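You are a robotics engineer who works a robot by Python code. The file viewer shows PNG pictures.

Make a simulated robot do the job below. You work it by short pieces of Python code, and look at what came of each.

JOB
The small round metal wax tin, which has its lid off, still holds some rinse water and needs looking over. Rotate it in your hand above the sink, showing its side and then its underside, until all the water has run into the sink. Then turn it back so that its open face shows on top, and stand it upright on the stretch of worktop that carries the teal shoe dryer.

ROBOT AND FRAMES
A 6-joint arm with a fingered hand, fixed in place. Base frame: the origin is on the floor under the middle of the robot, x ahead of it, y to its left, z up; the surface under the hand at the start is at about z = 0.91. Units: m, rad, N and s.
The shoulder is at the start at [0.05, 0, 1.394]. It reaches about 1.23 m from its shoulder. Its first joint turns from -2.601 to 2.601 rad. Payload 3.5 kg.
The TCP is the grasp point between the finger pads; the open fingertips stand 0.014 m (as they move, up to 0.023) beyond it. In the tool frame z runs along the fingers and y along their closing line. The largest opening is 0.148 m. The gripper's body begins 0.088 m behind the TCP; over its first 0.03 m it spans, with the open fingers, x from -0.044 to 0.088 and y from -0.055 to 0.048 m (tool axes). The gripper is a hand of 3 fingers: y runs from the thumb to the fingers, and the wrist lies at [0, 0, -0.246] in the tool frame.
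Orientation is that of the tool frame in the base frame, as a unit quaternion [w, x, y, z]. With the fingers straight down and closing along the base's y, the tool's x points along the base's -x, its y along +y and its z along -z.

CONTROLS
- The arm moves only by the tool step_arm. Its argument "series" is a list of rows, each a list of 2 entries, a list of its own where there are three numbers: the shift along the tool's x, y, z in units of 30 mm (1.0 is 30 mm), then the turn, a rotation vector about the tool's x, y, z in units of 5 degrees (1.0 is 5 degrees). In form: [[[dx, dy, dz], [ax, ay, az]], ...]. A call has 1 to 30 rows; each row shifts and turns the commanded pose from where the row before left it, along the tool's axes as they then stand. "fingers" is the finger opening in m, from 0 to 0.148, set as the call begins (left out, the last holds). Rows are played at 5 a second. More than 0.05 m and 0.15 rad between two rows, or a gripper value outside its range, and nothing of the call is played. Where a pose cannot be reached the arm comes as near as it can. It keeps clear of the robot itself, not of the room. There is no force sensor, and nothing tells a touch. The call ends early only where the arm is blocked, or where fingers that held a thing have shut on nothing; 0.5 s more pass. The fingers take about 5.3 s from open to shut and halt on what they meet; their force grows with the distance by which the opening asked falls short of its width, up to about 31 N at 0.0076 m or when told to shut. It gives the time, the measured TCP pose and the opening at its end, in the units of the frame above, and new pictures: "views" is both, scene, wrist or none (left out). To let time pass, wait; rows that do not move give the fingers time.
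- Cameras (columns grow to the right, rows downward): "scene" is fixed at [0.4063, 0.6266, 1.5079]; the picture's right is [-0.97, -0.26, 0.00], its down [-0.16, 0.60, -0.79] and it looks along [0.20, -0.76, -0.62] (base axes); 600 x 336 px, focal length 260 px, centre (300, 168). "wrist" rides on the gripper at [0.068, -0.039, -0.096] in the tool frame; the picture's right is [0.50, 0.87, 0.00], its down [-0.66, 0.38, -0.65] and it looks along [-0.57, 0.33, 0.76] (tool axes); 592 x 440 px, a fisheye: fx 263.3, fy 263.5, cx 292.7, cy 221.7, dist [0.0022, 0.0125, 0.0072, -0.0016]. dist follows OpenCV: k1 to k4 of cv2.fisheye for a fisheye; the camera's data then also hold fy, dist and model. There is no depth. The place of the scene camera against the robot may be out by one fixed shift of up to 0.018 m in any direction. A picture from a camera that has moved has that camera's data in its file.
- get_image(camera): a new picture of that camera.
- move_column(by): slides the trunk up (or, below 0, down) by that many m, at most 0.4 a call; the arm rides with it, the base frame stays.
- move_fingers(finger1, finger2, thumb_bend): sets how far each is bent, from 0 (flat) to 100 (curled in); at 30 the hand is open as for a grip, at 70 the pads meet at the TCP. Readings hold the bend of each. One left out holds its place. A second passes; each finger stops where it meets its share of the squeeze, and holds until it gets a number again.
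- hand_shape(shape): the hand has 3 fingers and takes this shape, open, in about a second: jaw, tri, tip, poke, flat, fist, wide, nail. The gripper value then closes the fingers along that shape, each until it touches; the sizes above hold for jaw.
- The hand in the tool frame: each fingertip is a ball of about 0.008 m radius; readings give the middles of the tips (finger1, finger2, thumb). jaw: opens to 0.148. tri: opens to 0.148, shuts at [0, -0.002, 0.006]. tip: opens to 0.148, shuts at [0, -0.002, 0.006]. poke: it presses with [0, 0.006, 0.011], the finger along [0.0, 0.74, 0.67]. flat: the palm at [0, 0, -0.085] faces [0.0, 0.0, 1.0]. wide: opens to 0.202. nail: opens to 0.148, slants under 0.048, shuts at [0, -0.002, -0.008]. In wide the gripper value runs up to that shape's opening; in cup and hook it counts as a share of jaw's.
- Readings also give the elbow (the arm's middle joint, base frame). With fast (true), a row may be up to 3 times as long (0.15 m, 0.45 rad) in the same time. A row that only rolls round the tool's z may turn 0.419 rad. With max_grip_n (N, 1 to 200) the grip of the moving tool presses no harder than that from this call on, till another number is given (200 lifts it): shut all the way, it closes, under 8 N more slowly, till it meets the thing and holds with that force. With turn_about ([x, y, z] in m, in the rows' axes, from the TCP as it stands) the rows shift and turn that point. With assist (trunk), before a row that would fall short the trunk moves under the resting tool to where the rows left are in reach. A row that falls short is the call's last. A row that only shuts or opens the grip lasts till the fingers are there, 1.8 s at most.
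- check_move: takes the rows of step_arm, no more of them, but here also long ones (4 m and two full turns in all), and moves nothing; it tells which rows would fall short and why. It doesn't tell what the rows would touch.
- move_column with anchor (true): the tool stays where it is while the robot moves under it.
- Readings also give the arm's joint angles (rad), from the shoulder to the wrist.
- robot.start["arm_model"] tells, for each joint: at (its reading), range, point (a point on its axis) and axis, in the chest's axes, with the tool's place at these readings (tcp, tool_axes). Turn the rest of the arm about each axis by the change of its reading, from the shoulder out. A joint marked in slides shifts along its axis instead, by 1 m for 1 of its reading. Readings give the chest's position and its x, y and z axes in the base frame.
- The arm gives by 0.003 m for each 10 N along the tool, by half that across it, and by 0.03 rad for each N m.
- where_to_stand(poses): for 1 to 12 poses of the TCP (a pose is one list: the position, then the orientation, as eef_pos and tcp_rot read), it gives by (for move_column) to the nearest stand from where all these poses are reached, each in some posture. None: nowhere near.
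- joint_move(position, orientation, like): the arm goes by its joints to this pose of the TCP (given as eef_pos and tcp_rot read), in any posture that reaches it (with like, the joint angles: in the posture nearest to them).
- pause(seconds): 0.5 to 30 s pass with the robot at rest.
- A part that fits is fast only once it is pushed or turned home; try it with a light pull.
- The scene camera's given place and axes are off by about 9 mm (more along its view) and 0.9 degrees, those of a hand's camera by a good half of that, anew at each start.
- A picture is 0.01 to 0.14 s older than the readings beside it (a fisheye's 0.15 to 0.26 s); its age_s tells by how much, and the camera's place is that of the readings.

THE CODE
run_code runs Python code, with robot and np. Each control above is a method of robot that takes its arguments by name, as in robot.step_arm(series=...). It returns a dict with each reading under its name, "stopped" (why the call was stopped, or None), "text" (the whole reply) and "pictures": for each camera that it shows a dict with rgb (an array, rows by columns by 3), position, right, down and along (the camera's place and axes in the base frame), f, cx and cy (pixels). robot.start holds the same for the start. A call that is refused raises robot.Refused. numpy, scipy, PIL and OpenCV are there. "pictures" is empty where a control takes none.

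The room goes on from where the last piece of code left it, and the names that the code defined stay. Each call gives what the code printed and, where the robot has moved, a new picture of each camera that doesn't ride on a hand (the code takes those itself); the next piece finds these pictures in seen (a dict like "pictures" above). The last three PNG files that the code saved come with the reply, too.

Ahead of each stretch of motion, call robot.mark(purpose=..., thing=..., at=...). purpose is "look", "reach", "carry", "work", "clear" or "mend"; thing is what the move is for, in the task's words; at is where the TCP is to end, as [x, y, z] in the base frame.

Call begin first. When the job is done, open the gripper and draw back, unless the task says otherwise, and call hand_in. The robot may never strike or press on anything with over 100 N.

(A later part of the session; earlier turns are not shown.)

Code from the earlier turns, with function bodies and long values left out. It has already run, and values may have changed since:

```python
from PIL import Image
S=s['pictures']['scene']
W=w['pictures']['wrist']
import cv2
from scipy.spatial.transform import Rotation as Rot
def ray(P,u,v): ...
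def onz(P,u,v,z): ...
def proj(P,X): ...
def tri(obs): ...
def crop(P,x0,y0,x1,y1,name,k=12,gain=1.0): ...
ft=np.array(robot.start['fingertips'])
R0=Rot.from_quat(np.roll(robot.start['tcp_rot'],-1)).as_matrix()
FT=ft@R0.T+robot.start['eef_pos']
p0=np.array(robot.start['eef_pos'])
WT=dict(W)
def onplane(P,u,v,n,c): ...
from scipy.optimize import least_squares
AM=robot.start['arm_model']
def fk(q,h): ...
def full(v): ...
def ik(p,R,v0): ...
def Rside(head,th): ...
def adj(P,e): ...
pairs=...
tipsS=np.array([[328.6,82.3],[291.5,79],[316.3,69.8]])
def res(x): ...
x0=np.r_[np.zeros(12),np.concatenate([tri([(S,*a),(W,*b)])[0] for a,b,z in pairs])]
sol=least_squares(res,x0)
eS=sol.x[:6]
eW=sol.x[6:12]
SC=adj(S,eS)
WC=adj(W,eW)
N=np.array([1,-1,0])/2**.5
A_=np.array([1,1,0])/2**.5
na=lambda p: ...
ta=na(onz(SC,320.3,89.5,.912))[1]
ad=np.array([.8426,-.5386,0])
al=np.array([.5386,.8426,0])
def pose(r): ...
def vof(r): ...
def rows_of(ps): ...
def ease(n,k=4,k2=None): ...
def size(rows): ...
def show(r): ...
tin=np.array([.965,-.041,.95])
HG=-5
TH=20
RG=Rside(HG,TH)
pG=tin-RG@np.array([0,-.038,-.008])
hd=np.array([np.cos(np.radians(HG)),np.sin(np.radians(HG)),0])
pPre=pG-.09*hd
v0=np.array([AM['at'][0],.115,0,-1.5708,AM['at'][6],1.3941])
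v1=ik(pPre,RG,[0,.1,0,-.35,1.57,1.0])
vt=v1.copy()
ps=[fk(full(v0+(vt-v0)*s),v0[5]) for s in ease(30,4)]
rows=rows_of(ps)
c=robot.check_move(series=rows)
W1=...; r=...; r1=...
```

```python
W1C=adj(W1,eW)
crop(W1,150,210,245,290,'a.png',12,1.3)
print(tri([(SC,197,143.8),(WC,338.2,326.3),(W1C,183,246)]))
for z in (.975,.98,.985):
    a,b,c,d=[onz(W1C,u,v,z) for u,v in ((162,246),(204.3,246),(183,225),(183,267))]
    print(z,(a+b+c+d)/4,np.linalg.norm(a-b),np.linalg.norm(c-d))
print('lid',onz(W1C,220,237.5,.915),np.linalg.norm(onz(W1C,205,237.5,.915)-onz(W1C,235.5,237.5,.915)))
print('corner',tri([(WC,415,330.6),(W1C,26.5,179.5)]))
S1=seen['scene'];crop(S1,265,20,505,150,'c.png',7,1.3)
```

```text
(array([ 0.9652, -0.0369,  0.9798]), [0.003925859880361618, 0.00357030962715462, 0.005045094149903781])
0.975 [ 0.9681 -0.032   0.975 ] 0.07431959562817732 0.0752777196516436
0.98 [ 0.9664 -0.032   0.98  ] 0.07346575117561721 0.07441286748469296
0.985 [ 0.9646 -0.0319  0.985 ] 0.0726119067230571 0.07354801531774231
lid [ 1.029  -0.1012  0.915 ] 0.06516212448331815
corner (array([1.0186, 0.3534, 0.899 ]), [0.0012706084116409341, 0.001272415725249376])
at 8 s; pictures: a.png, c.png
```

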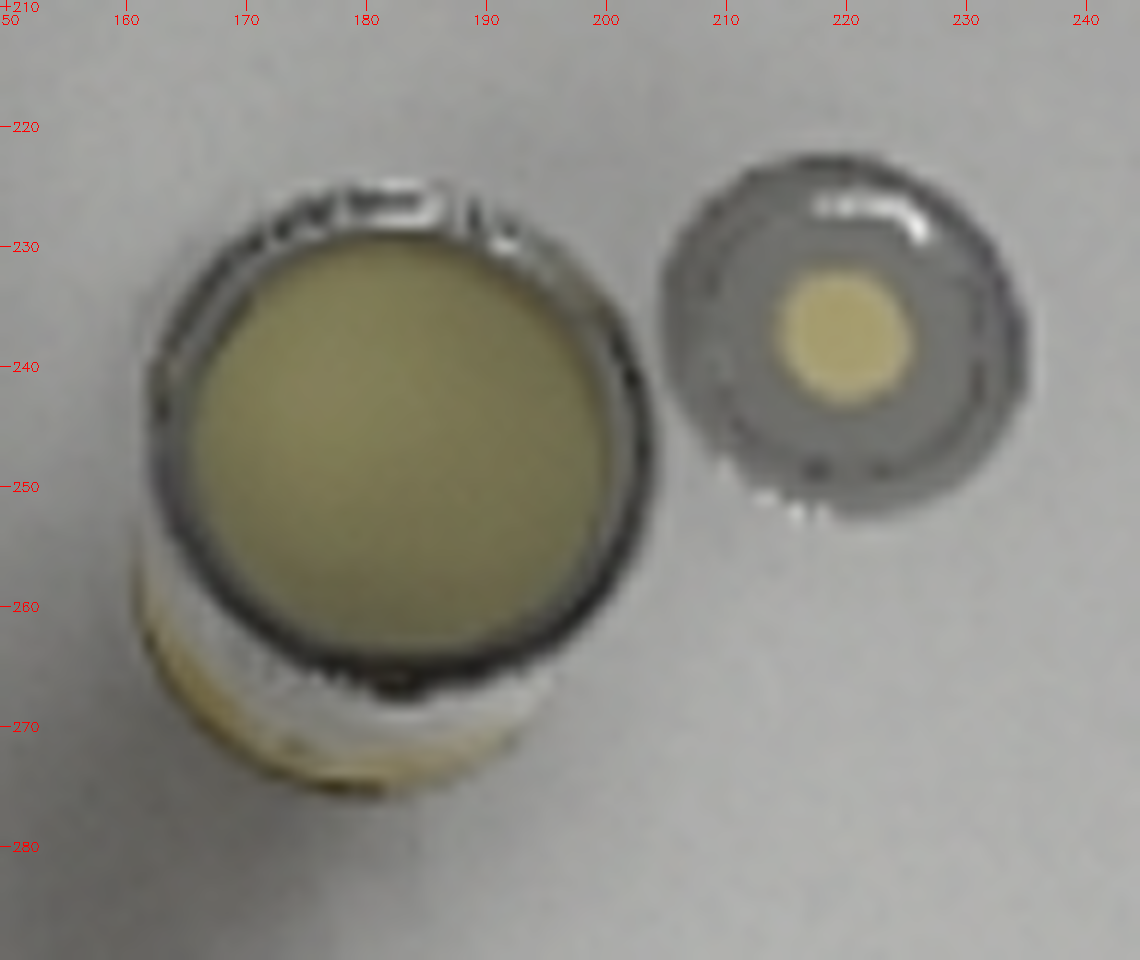

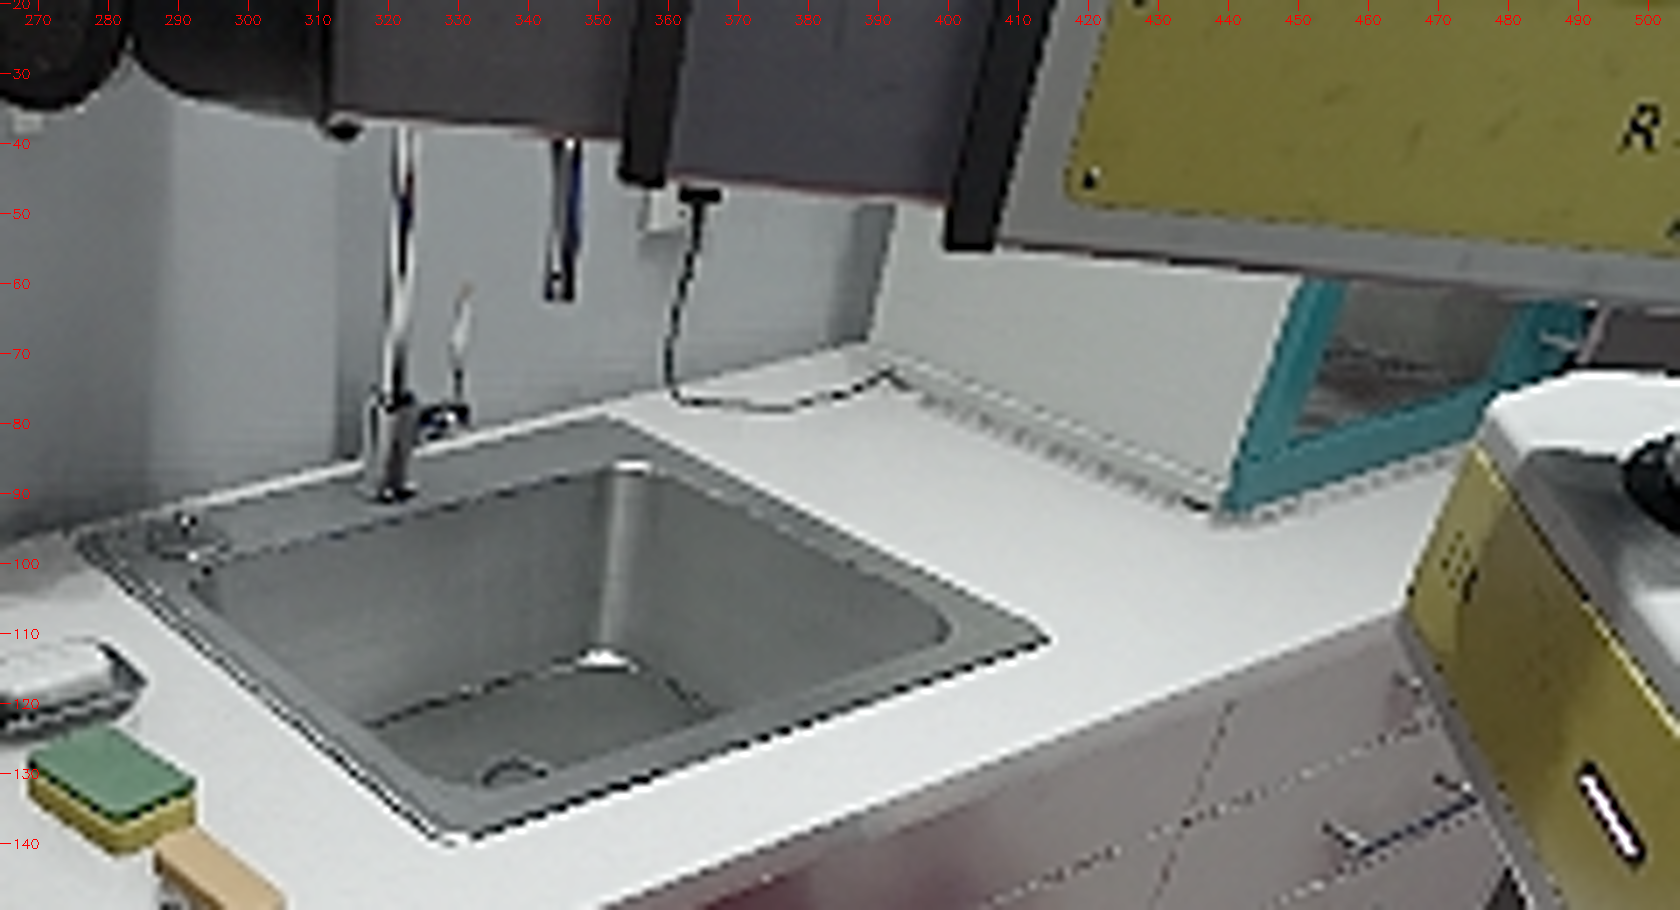

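```python
def intool(P,r):
    p,R=pose(r);Q=dict(P);Q['position']=R.T@(P['position']-p)
    for k in ('right','down','along'): Q[k]=R.T@P[k]
    return Q
for P in (W1,W1C):
    T=intool(P,r1);print(T['position'])
    for n,(u,v),c in (('mid',(1088,578),.0095),('midout',(1165,580),.0095),('dist',(928,465),.008),('distin',(882,487),.008),('tip',(835,480),0),('proxout',(1205,900),0.005),('baseout',(1212,1050),0.005)):
        X=onplane(T,u/2.5,v/2.5,[.5,-.866,0],c);rr=X@[.866,.5,0];print('f1',n,round(rr,4),round(X[2],4),[round(-rr*.866*np.cos(t)-X[2]*np.sin(t),4) for t in np.radians([20,25,30])])
    for n,(u,v),c in (('mid',(187,572),.0095),('dist',(228,383),.008),('tip',(225,330),0)):
        print('th',n,onplane(T,u/2.5,v/2.5,[1,0,0],c))
crop(S1,170,0,290,70,'a.png',12,1.5)
p1,R1=pose(r1);print(proj(SC,np.array(r1['fingertips'])@R1.T+p1))
```

```text
[ 0.0684 -0.0386 -0.096 ]
f1 mid 0.0514 -0.0486 [np.float64(-0.0252), np.float64(-0.0198), np.float64(-0.0143)]
f1 midout 0.0589 -0.0531 [np.float64(-0.0298), np.float64(-0.0238), np.float64(-0.0176)]
f1 dist 0.0394 -0.0158 [np.float64(-0.0267), np.float64(-0.0242), np.float64(-0.0216)]
f1 distin 0.0317 -0.0162 [np.float64(-0.0202), np.float64(-0.018), np.float64(-0.0157)]
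f1 tip 0.0227 0.0023 [np.float64(-0.0192), np.float64(-0.0188), np.float64(-0.0181)]
f1 proxout 0.0501 -0.0842 [np.float64(-0.012), np.float64(-0.0037), np.float64(0.0045)]
f1 baseout 0.0469 -0.0966 [np.float64(-0.0051), np.float64(0.004), np.float64(0.0131)]
th mid [ 0.0095 -0.0695 -0.0575]
th dist [ 0.008  -0.0852 -0.0255]
th tip [ 0.     -0.1015 -0.0035]
[ 0.0719 -0.0399 -0.0967]
f1 mid 0.0545 -0.047 [np.float64(-0.0282), np.float64(-0.0229), np.float64(-0.0173)]
f1 midout 0.0623 -0.0518 [np.float64(-0.033), np.float64(-0.0271), np.float64(-0.0209)]
f1 dist 0.0419 -0.0127 [np.float64(-0.0297), np.float64(-0.0275), np.float64(-0.025)]
f1 distin 0.0338 -0.0132 [np.float64(-0.023), np.float64(-0.021), np.float64(-0.0188)]
f1 tip 0.0245 0.0055 [np.float64(-0.0218), np.float64(-0.0216), np.float64(-0.0212)]
f1 proxout 0.053 -0.0843 [np.float64(-0.0142), np.float64(-0.0059), np.float64(0.0025)]
f1 baseout 0.0497 -0.0974 [np.float64(-0.0071), np.float64(0.0022), np.float64(0.0114)]
th mid [ 0.0095 -0.0725 -0.0557]
th dist [ 0.008  -0.0891 -0.022 ]
th tip [ 0.     -0.1058  0.0007]
[[198.4743  37.9039]
 [205.364   51.8367]
 [178.3802  54.684 ]]
at 8 s; pictures: a.png
```

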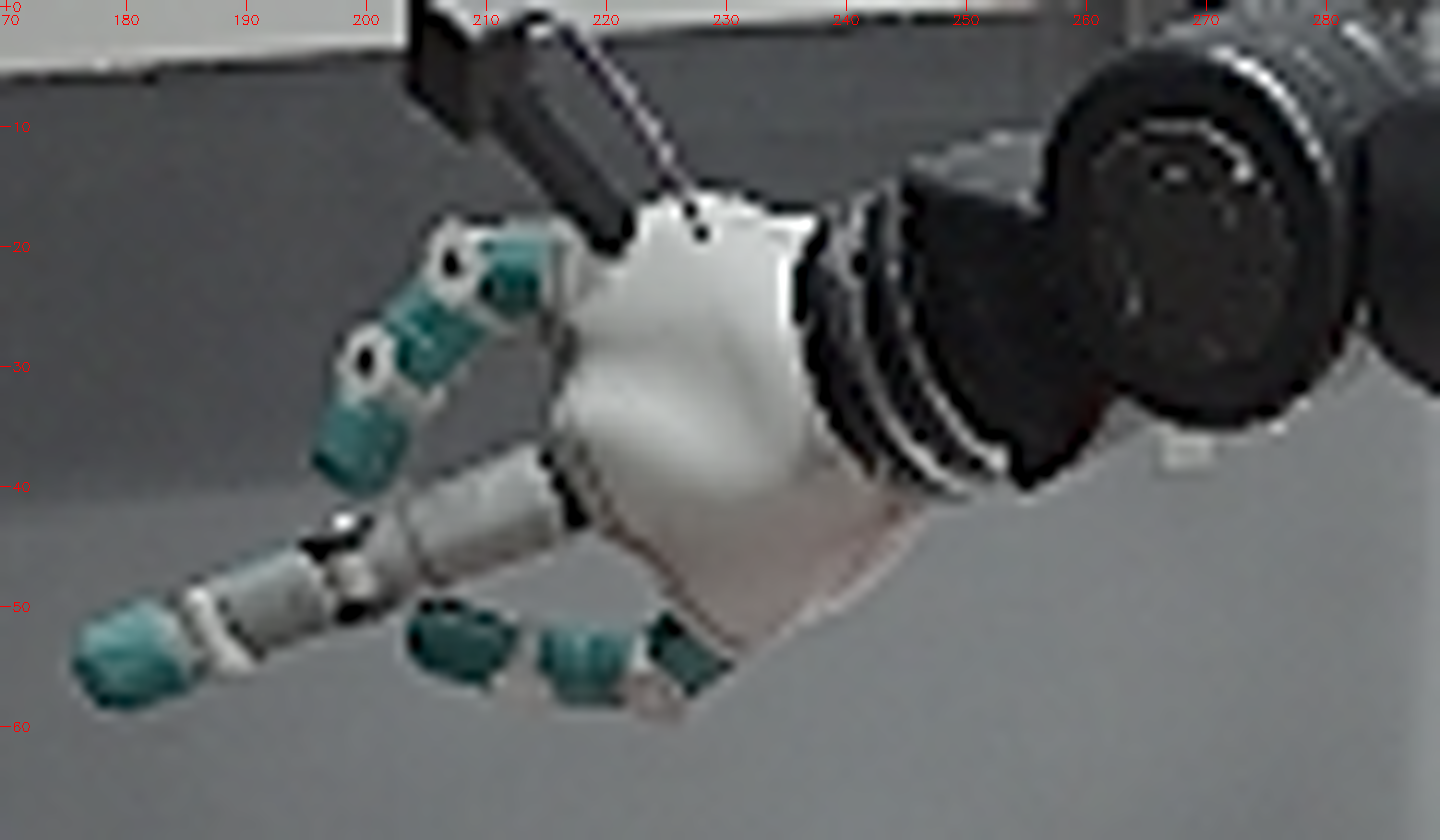

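```python
robot.mark(purpose='reach',thing='wax tin',at=[.96,-.068,.951])
r=robot.move_column(by=-.332);show(r)
g=robot.get_image(camera='wrist');W2=g['pictures']['wrist'];r2=r
Image.fromarray(W2['rgb']).resize((1480,1100),Image.LANCZOS).save('w.png')
```

```text
{'t': 12.0, 'stopped': None, 'eef_pos': [0.8792, -0.0709, 0.9789], 'tcp_rot': [0.025, 0.819, -0.037, 0.573], 'width': 0.0953, 'bend': [62.0, 62.0, 30.0], 'fingertips': [[0.0197, 0.0126, 0.0069], [-0.019, 0.0123, 0.0066], [-0.0002, -0.0952, -0.0004]], 'joint angles': [0.086, 0.0, 0.08, 0.082, -0.009, -0.351, 1.58], 'chest position': [0.0005, 0.0002, 1.0621]}
at 12 s; pictures: scene, w.png
```

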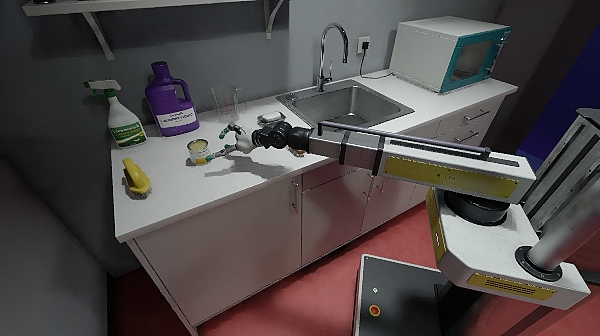

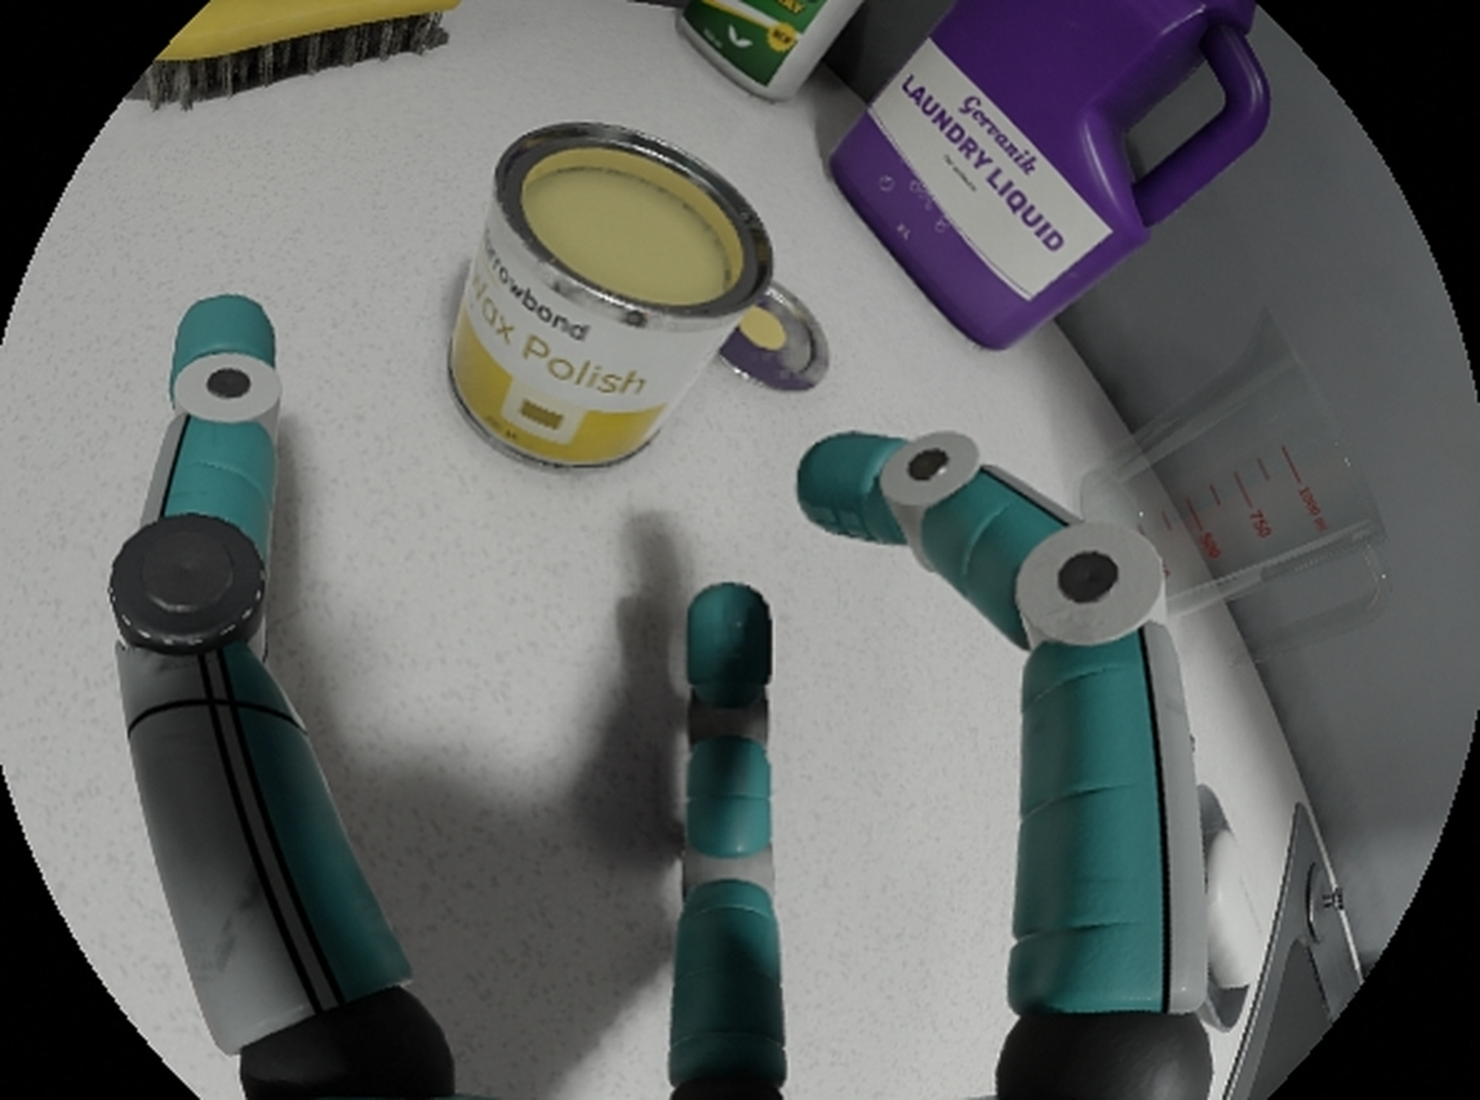

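```python
S2=seen['scene']
from scipy.ndimage import map_coordinates
def circ(c,rad,z,n=720):
    t=np.linspace(0,2*np.pi,n,endpoint=False);return np.c_[c[0]+rad*np.cos(t),c[1]+rad*np.sin(t),np.full(n,z)]
def sd(P,C,pts):
    poly=proj(P,C);pts=np.array(pts,float);i=np.argmin(((pts[:,None]-poly[None])**2).sum(2),1)
    t=poly[(i+1)%len(poly)]-poly[i-1];t/=np.linalg.norm(t,axis=1)[:,None];d=pts-poly[i];return d[:,0]*t[:,1]-d[:,1]*t[:,0]
f25=lambda L:(np.array(L,float)+.5)/2.5-.5
top2=f25([(495,182),(503,155),(530,132),(580,122),(640,131),(700,162),(745,205),(768,245),(772,272)])
bot2=f25([(448,365),(456,398),(485,437),(525,460),(570,468),(610,463),(640,449)])
top1=[(161.7,244),(166.5,232.5),(175,226.2),(183,224.8),(198.5,232.5),(204.2,246),(201,257.5)]
bot1=[(162.5,264),(168,271.3),(179,275.9),(188,273.7)]
top0=[(322,328),(327,332.8),(337,333.7),(354.3,325)]
bot0=[(323,298.3),(330,294.2),(338,292.8),(346,294.4)]
topS=[(186.3,145.7),(190,141),(200,138.5),(205,139.5),(207.5,142.5)]
botS=[(200,165),(207,163.3),(211.3,159)]
ftW2=np.array(r2['fingertips'])@pose(r2)[1].T+pose(r2)[0]
def res2(x):
    e=x[:6];c=x[6:8];rad,zt,zb=x[8:11];es=x[11:17];lid=x[17:20];cor=np.r_[x[20:22],zb]
    o=[e[:3]/.0035,e[3:]/.006,(es-eS)[:3]/.005,(es-eS)[3:]/.005,[(zb-.91)/.004]]
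    Ps=[]
    for j,(P,t,b) in enumerate(((W,top0,bot0),(W1,top1,bot1),(W2,top2,bot2))):
        n=x[22+6*j:28+6*j];Q=adj(P,e+n);Ps.append(Q);o+=[n[:3]/.0008,n[3:]/.002,sd(Q,circ(c,rad,zt),t)/.6,sd(Q,circ(c,rad,zb),b)/.6]
    Q=adj(S,es);o+=[sd(Q,circ(c,rad,zt),topS)/.6,sd(Q,circ(c,rad,zb),botS)/.6]
    o+=[(proj(Ps[1],lid)[0]-[219.8,237.4])/.6,(proj(Ps[2],lid)[0]-f25([761,326]))/1.,(proj(Ps[0],cor)[0]-[415,330.6])/.8,(proj(Ps[1],cor)[0]-[26.5,179.5])/.8,[(proj(Ps[2],ftW2[1])[0,0]-291.3)/1.]]
    return np.concatenate(o)
x0=np.r_[eW,.965,-.035,.0365,.98,.91,eS,1.029,-.1,.913,1.006,.331,np.zeros(18)]
s2=least_squares(res2,x0,diff_step=None,x_scale=.001);print(s2.cost,s2.x[:22]);print(np.sqrt(np.diag(np.linalg.inv(s2.jac.T@s2.jac)))[:11])
eW=s2.x[:6];tc=s2.x[6:8];trad,zt,zb=s2.x[8:11]
Q=adj(W2,eW);im=crop(W2,160,35,350,200,None,6)
for z in (zt,zb):
    for u,v in proj(Q,circ(tc,trad,z,90)): cv2.circle(im,(int((u-160+.5)*6),int((v-35+.5)*6)),1,(255,0,0),-1)
Image.fromarray(im).save('a.png')
crop(S2,300,5,540,150,'c.png',7,1.2)
```

```text
9.441487732889966 [ 0.0018 -0.0026  0.002  -0.0077  0.0033 -0.0067  0.9628 -0.037   0.0367
  0.9811  0.9118  0.0014  0.0059  0.004  -0.0119  0.003   0.0054  1.026
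 -0.1061  0.9116  1.0057  0.334 ]
[0.001  0.0017 0.0026 0.0033 0.0027 0.0047 0.0019 0.001  0.0003 0.0019
 0.002 ]
at 12 s; pictures: a.png, c.png
```

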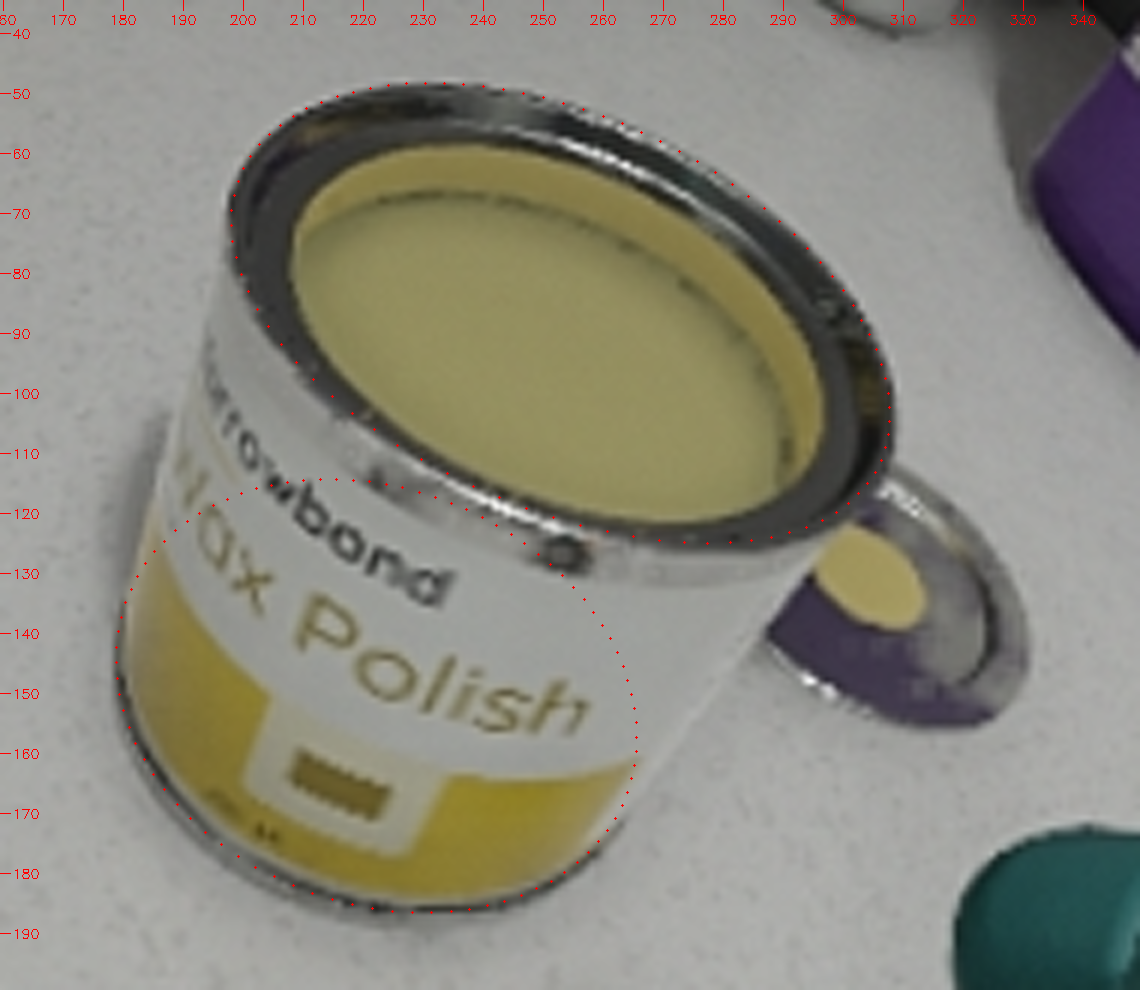

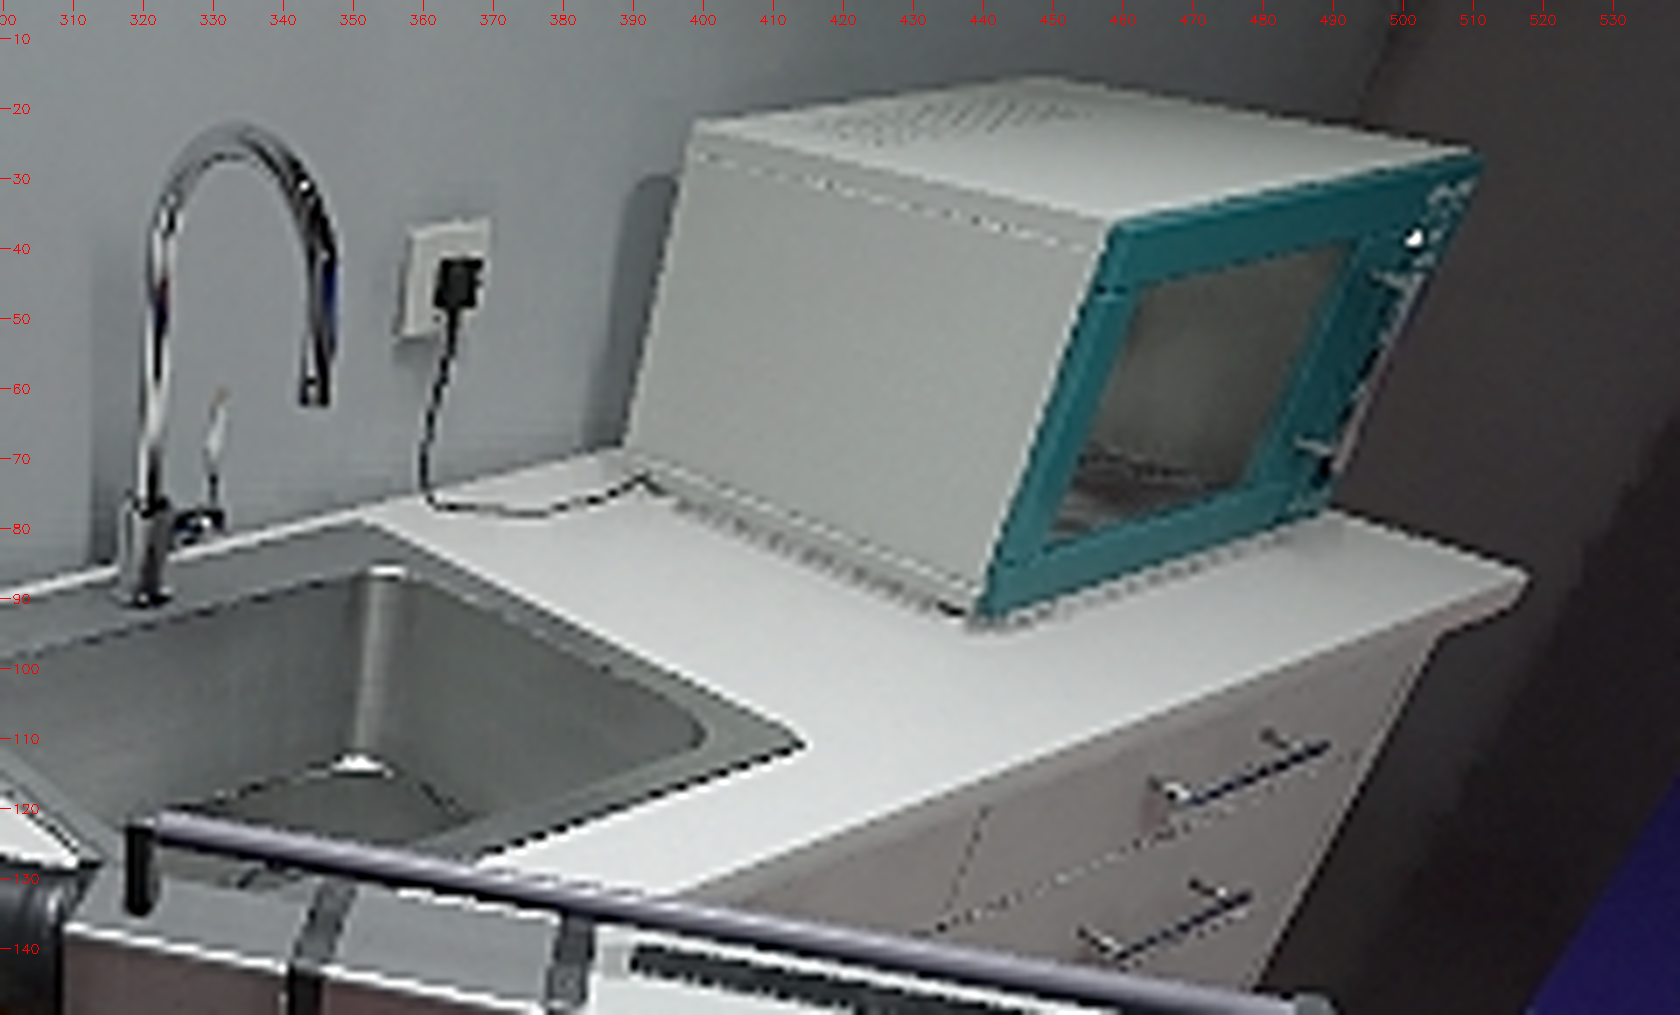

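```python
L=.2457
def wr(p,R): return p-L*R[:,2]
def path(r,w1,R1_,ss,bump=None):
    p,R=pose(r);w0=wr(p,R);w1=np.array([w1[0],w1[1],w0[2]]);rv=Rot.from_matrix(R.T@R1_).as_rotvec();out=[]
    for s in ss:
        Q=R@Rot.from_rotvec(rv*s).as_matrix();w=w0+(w1-w0)*s
        if bump is not None: w=w+np.array(bump)*4*s*(1-s)
        out.append((w+L*Q[:,2],Q))
    return out
TH=26.7;RG=Rside(HG,TH)
pG=np.r_[tc,0]-.004*hd+.0338*RG[:,1]
ps=path(r2,wr(pG,RG),RG,ease(10,2,5),bump=.002*RG[:,1]);rows=rows_of(ps);print(size(rows),ps[-1][0])
c=robot.check_move(series=rows);print(c['text'])
if c['text'].startswith('every row'):
    robot.mark(purpose='reach',thing='wax tin',at=ps[-1][0].round(3).tolist())
    r=robot.step_arm(series=rows);show(r);r3=r
    W3=robot.get_image(camera='wrist')['pictures']['wrist']
    Q=adj(W3,eW);im=np.array(Image.fromarray(W3['rgb']).resize((1480,1100),Image.LANCZOS))
    for z in (zt,zb):
        for u,v in proj(Q,circ(tc,trad,z,90)): cv2.circle(im,(int((u+.5)*2.5),int((v+.5)*2.5)),1,(255,0,0),-1)
    Image.fromarray(im).save('w.png')
    crop(robot.get_image(camera='scene')['pictures']['scene'],165,110,265,180,'a.png',12,1.2)
```

```text
(np.float64(0.01255746033240798), np.float64(0.017867554087873872)) [ 0.9559 -0.0703  0.9527]
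every row is in reach
fingertips at the last pose, as now bent (base frame): [[0.969, -0.084, 0.967], [0.951, -0.083, 0.931], [0.963, 0.025, 0.952]]
{'t': 14.4, 'stopped': None, 'eef_pos': [0.9544, -0.0707, 0.9504], 'tcp_rot': [0.023, 0.849, -0.039, 0.526], 'width': 0.0953, 'bend': [62.0, 62.0, 30.0], 'fingertips': [[0.0197, 0.0126, 0.0069], [-0.019, 0.0123, 0.0066], [-0.0002, -0.0952, -0.0004]], 'joint angles': [0.075, 0.0, 0.124, 0.126, -0.026, -0.463, 1.602], 'chest position': [0.0004, 0.0002, 1.0601]}
at 14 s; pictures: scene, w.png, a.png
```

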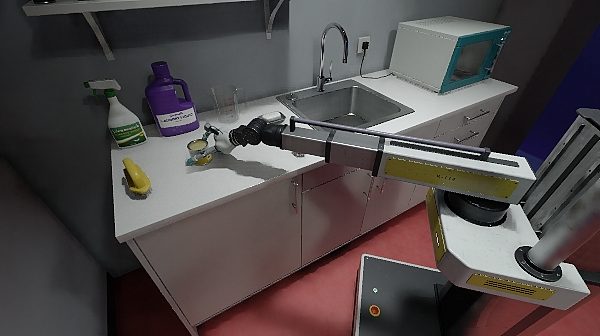

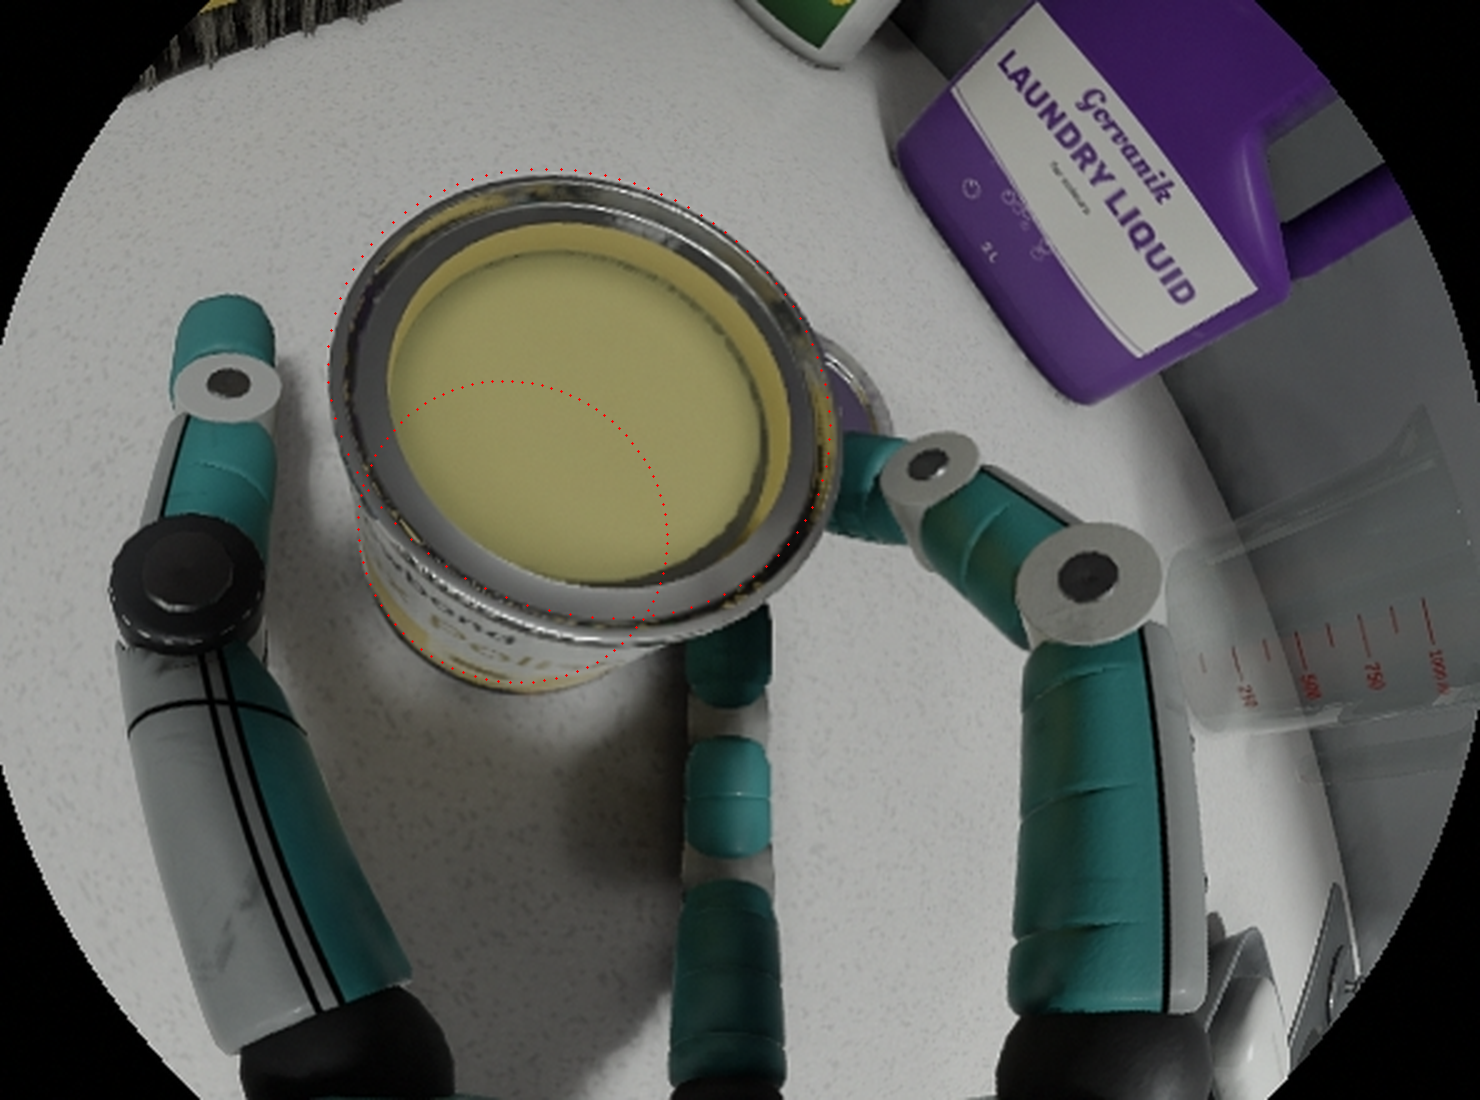

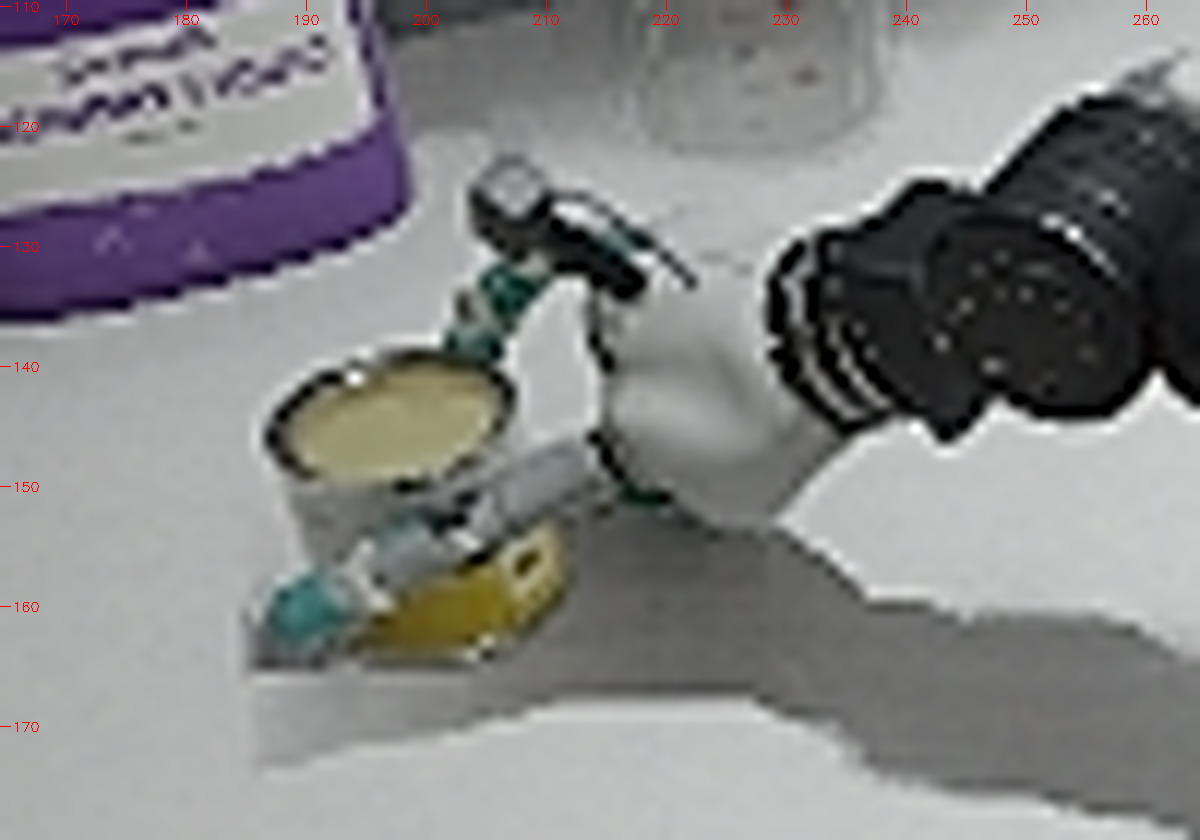

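```python
r=robot.move_fingers(finger1=63,finger2=63,thumb_bend=45);show(r);r4=r
g=robot.get_image(camera='wrist');W4=g['pictures']['wrist'];print(g['text'])
Image.fromarray(W4['rgb']).resize((1480,1100),Image.LANCZOS).save('w.png')
crop(robot.get_image(camera='scene')['pictures']['scene'],165,110,265,180,'a.png',12,1.2)
```

```text
{'t': 15.7, 'stopped': None, 'eef_pos': [0.9543, -0.0705, 0.9504], 'tcp_rot': [0.023, 0.849, -0.037, 0.526], 'width': 0.0692, 'bend': [62.0, 62.0, 42.0], 'fingertips': [[0.0189, 0.0119, 0.0058], [-0.0185, 0.0131, 0.0063], [0.0003, -0.0684, 0.0069]], 'joint angles': [0.075, 0.0, 0.124, 0.126, -0.028, -0.463, 1.602], 'chest position': [0.0004, 0.0003, 1.0601]}
taken
at 17 s; pictures: scene, w.png, a.png
```

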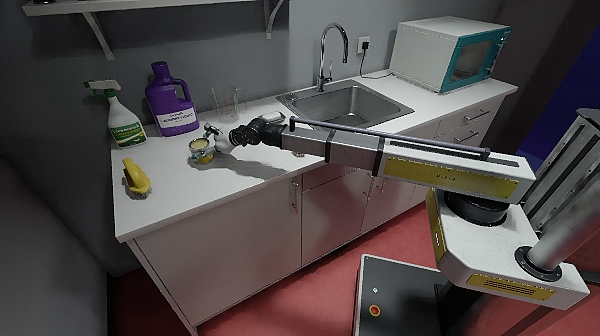

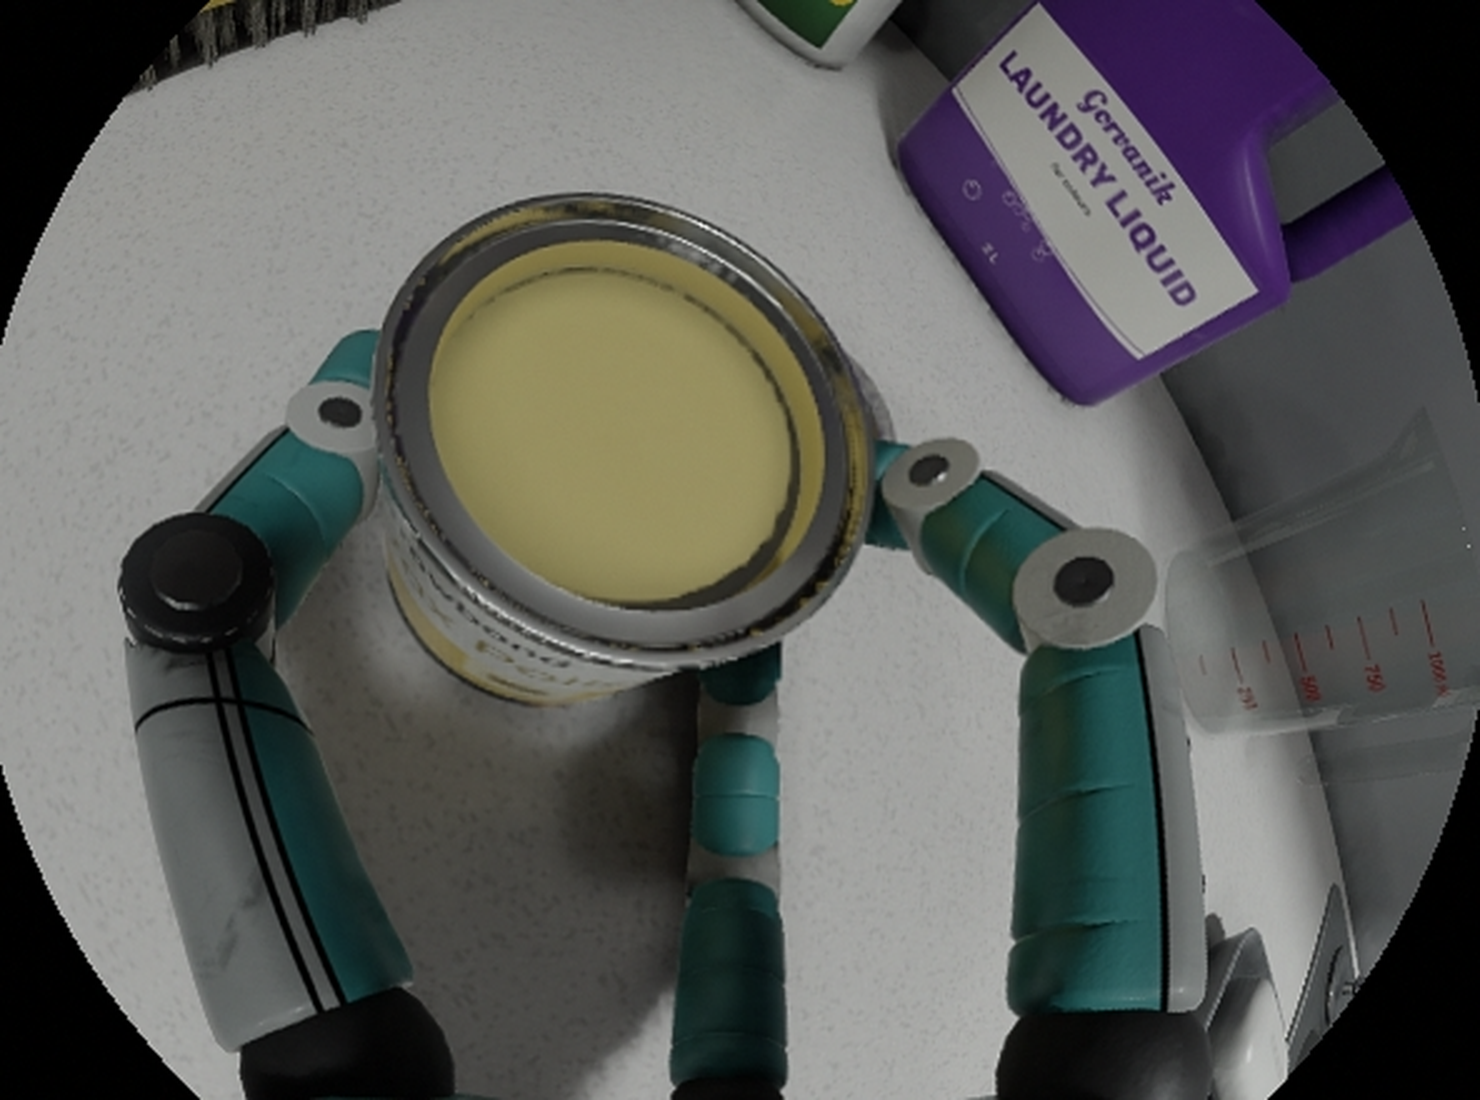

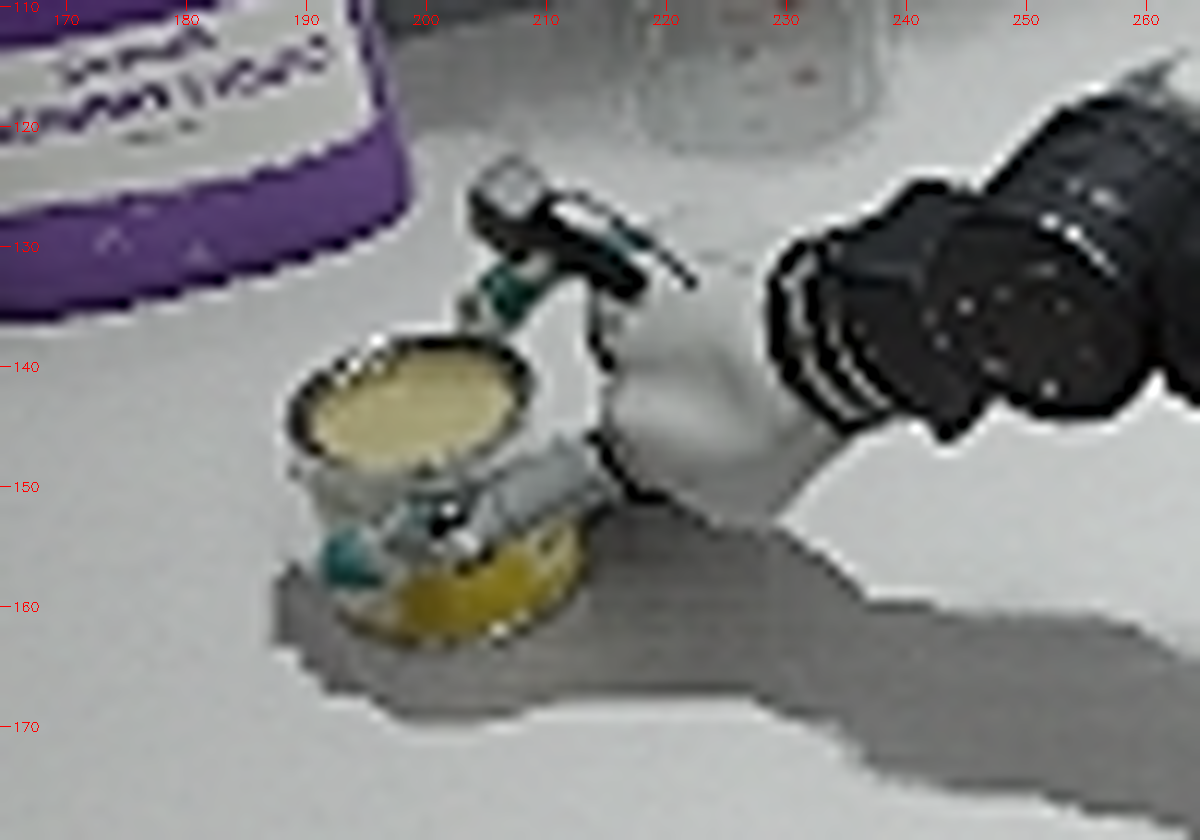

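```python
def circ3(c,ax,rad,n=720):
    ax=ax/np.linalg.norm(ax);u=np.cross(ax,[0,1,0.]);u/=np.linalg.norm(u);v=np.cross(ax,u);t=np.linspace(0,2*np.pi,n,endpoint=False)[:,None];return c+rad*(np.cos(t)*u+np.sin(t)*v)
H=zt-zb
def fit_tin(P,r,top,bot):
    Q=intool(adj(P,eW),r)
    def f(x):
        ax=np.array([1,x[3],x[4]]);ax/=np.linalg.norm(ax)
        return np.r_[sd(Q,circ3(x[:3]+ax*H/2,ax,trad),top),sd(Q,circ3(x[:3]-ax*H/2,ax,trad),bot)]
    s=least_squares(f,[0,-.03,.003,0,-.5],x_scale=[.001]*3+[.02]*2);ax=np.array([1,s.x[3],s.x[4]]);ax/=np.linalg.norm(ax)
    p,R=pose(r);print('cost',round(s.cost,2),'tool c',s.x[:3],'ax',ax,'base c',p+R@s.x[:3],'ax',R@ax);return s.x[:3],ax
c3,a3=fit_tin(W3,r3,f25([(330,380),(348,295),(400,228),(470,188),(560,173),(650,190),(730,238),(800,322),(838,420),(838,500)]),f25([(372,595),(410,645),(460,682),(520,697),(570,690)]))
c4,a4=fit_tin(W4,r4,f25([(371,390),(385,315),(430,250),(500,207),(590,192),(680,208),(760,255),(830,335),(872,435),(872,515)]),f25([(390,590),(425,645),(480,688),(545,707),(600,701)]))
SC=adj(S,s2.x[11:17])
for n,(u,v) in dict(inFL=(329,135),inFR=(402,110),inBL=(291,103),inBR=(355,85),outFR=(415,111),outBR=(352,79),tap=(320.3,89.5),dryFL=(439,94),dryBL=(390,71),end=(518,87),edge3=(463,107.3)).items(): print(n,onz(SC,u,v,.911),na(onz(SC,u,v,.911)))
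print('cabinet seam',na(onplane(SC,440.5,120,N,.50)),na(onplane(SC,302,175,N,.50)))
```

```text
cost 6.94 tool c [-0.0012 -0.0325  0.0036] ax [ 0.8928  0.0048 -0.4503] base c [ 0.96   -0.0386  0.9478] ax [-0.0062 -0.0062  1.    ]
cost 4.07 tool c [-0.0003 -0.0265  0.0037] ax [ 0.8919 -0.0058 -0.4522] base c [ 0.9598 -0.0444  0.9485] ax [-0.0072  0.0066  1.    ]
inFL [ 0.5277 -0.3287  0.911 ] [0.6056 0.1407 0.911 ]
inFR [ 0.2158 -0.6515  0.911 ] [ 0.6133 -0.3081  0.911 ]
inBL [ 0.7734 -0.5918  0.911 ] [0.9653 0.1284 0.911 ]
inBR [ 0.4728 -0.924   0.911 ] [ 0.9877 -0.319   0.911 ]
outFR [ 0.1542 -0.6561  0.911 ] [ 0.573  -0.3549  0.911 ]
outBR [ 0.5002 -1.0189  0.911 ] [ 1.0742 -0.3668  0.911 ]
tap [ 0.6598 -0.8059  0.911 ] [ 1.0364 -0.1033  0.911 ]
dryFL [ 0.009  -0.9063  0.911 ] [ 0.6472 -0.6345  0.911 ]
dryBL [ 0.2693 -1.2302  0.911 ] [ 1.0604 -0.6795  0.911 ]
end [-0.4519 -1.1278  0.911 ] [ 0.4779 -1.117   0.911 ]
edge3 [-0.0837 -0.7593  0.911 ] [ 0.4777 -0.5961  0.911 ]
cabinet seam [ 0.5    -0.4766  0.8617] [0.5    0.3376 0.8489]
at 17 s; pictures: none, as the robot has not moved
```

```python
robot.mark(purpose='carry',thing='wax tin',at=[.954,-.07,1.055])
r=robot.move_column(by=.105);show(r);r5=r
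W5=robot.get_image(camera='wrist')['pictures']['wrist']
cT=c4.copy();aT=(a3+a4)/2;aT[1]=a4[1]
def overlay(P,r,name):
    Q=intool(adj(P,eW),r);im=np.array(Image.fromarray(P['rgb']).resize((1480,1100),Image.LANCZOS))
    for s in (1,-1):
        for u,v in proj(Q,circ3(c4+s*a4*H/2,a4,trad,60)): cv2.circle(im,(int((u+.5)*2.5),int((v+.5)*2.5)),1,(255,0,0),-1)
    Image.fromarray(im).save(name)
overlay(W5,r5,'w.png')
```

```text
{'t': 19.1, 'stopped': None, 'eef_pos': [0.9559, -0.0714, 1.0559], 'tcp_rot': [0.024, 0.851, -0.038, 0.523], 'width': 0.0677, 'bend': [62.0, 62.0, 41.0], 'fingertips': [[0.018, 0.0121, 0.0076], [-0.0176, 0.0129, 0.0079], [0.0007, -0.0681, 0.0053]], 'joint angles': [0.075, 0.0, 0.124, 0.126, -0.028, -0.468, 1.6], 'chest position': [-0.0006, 0.0006, 1.1676]}
at 19 s; pictures: scene, w.png
```

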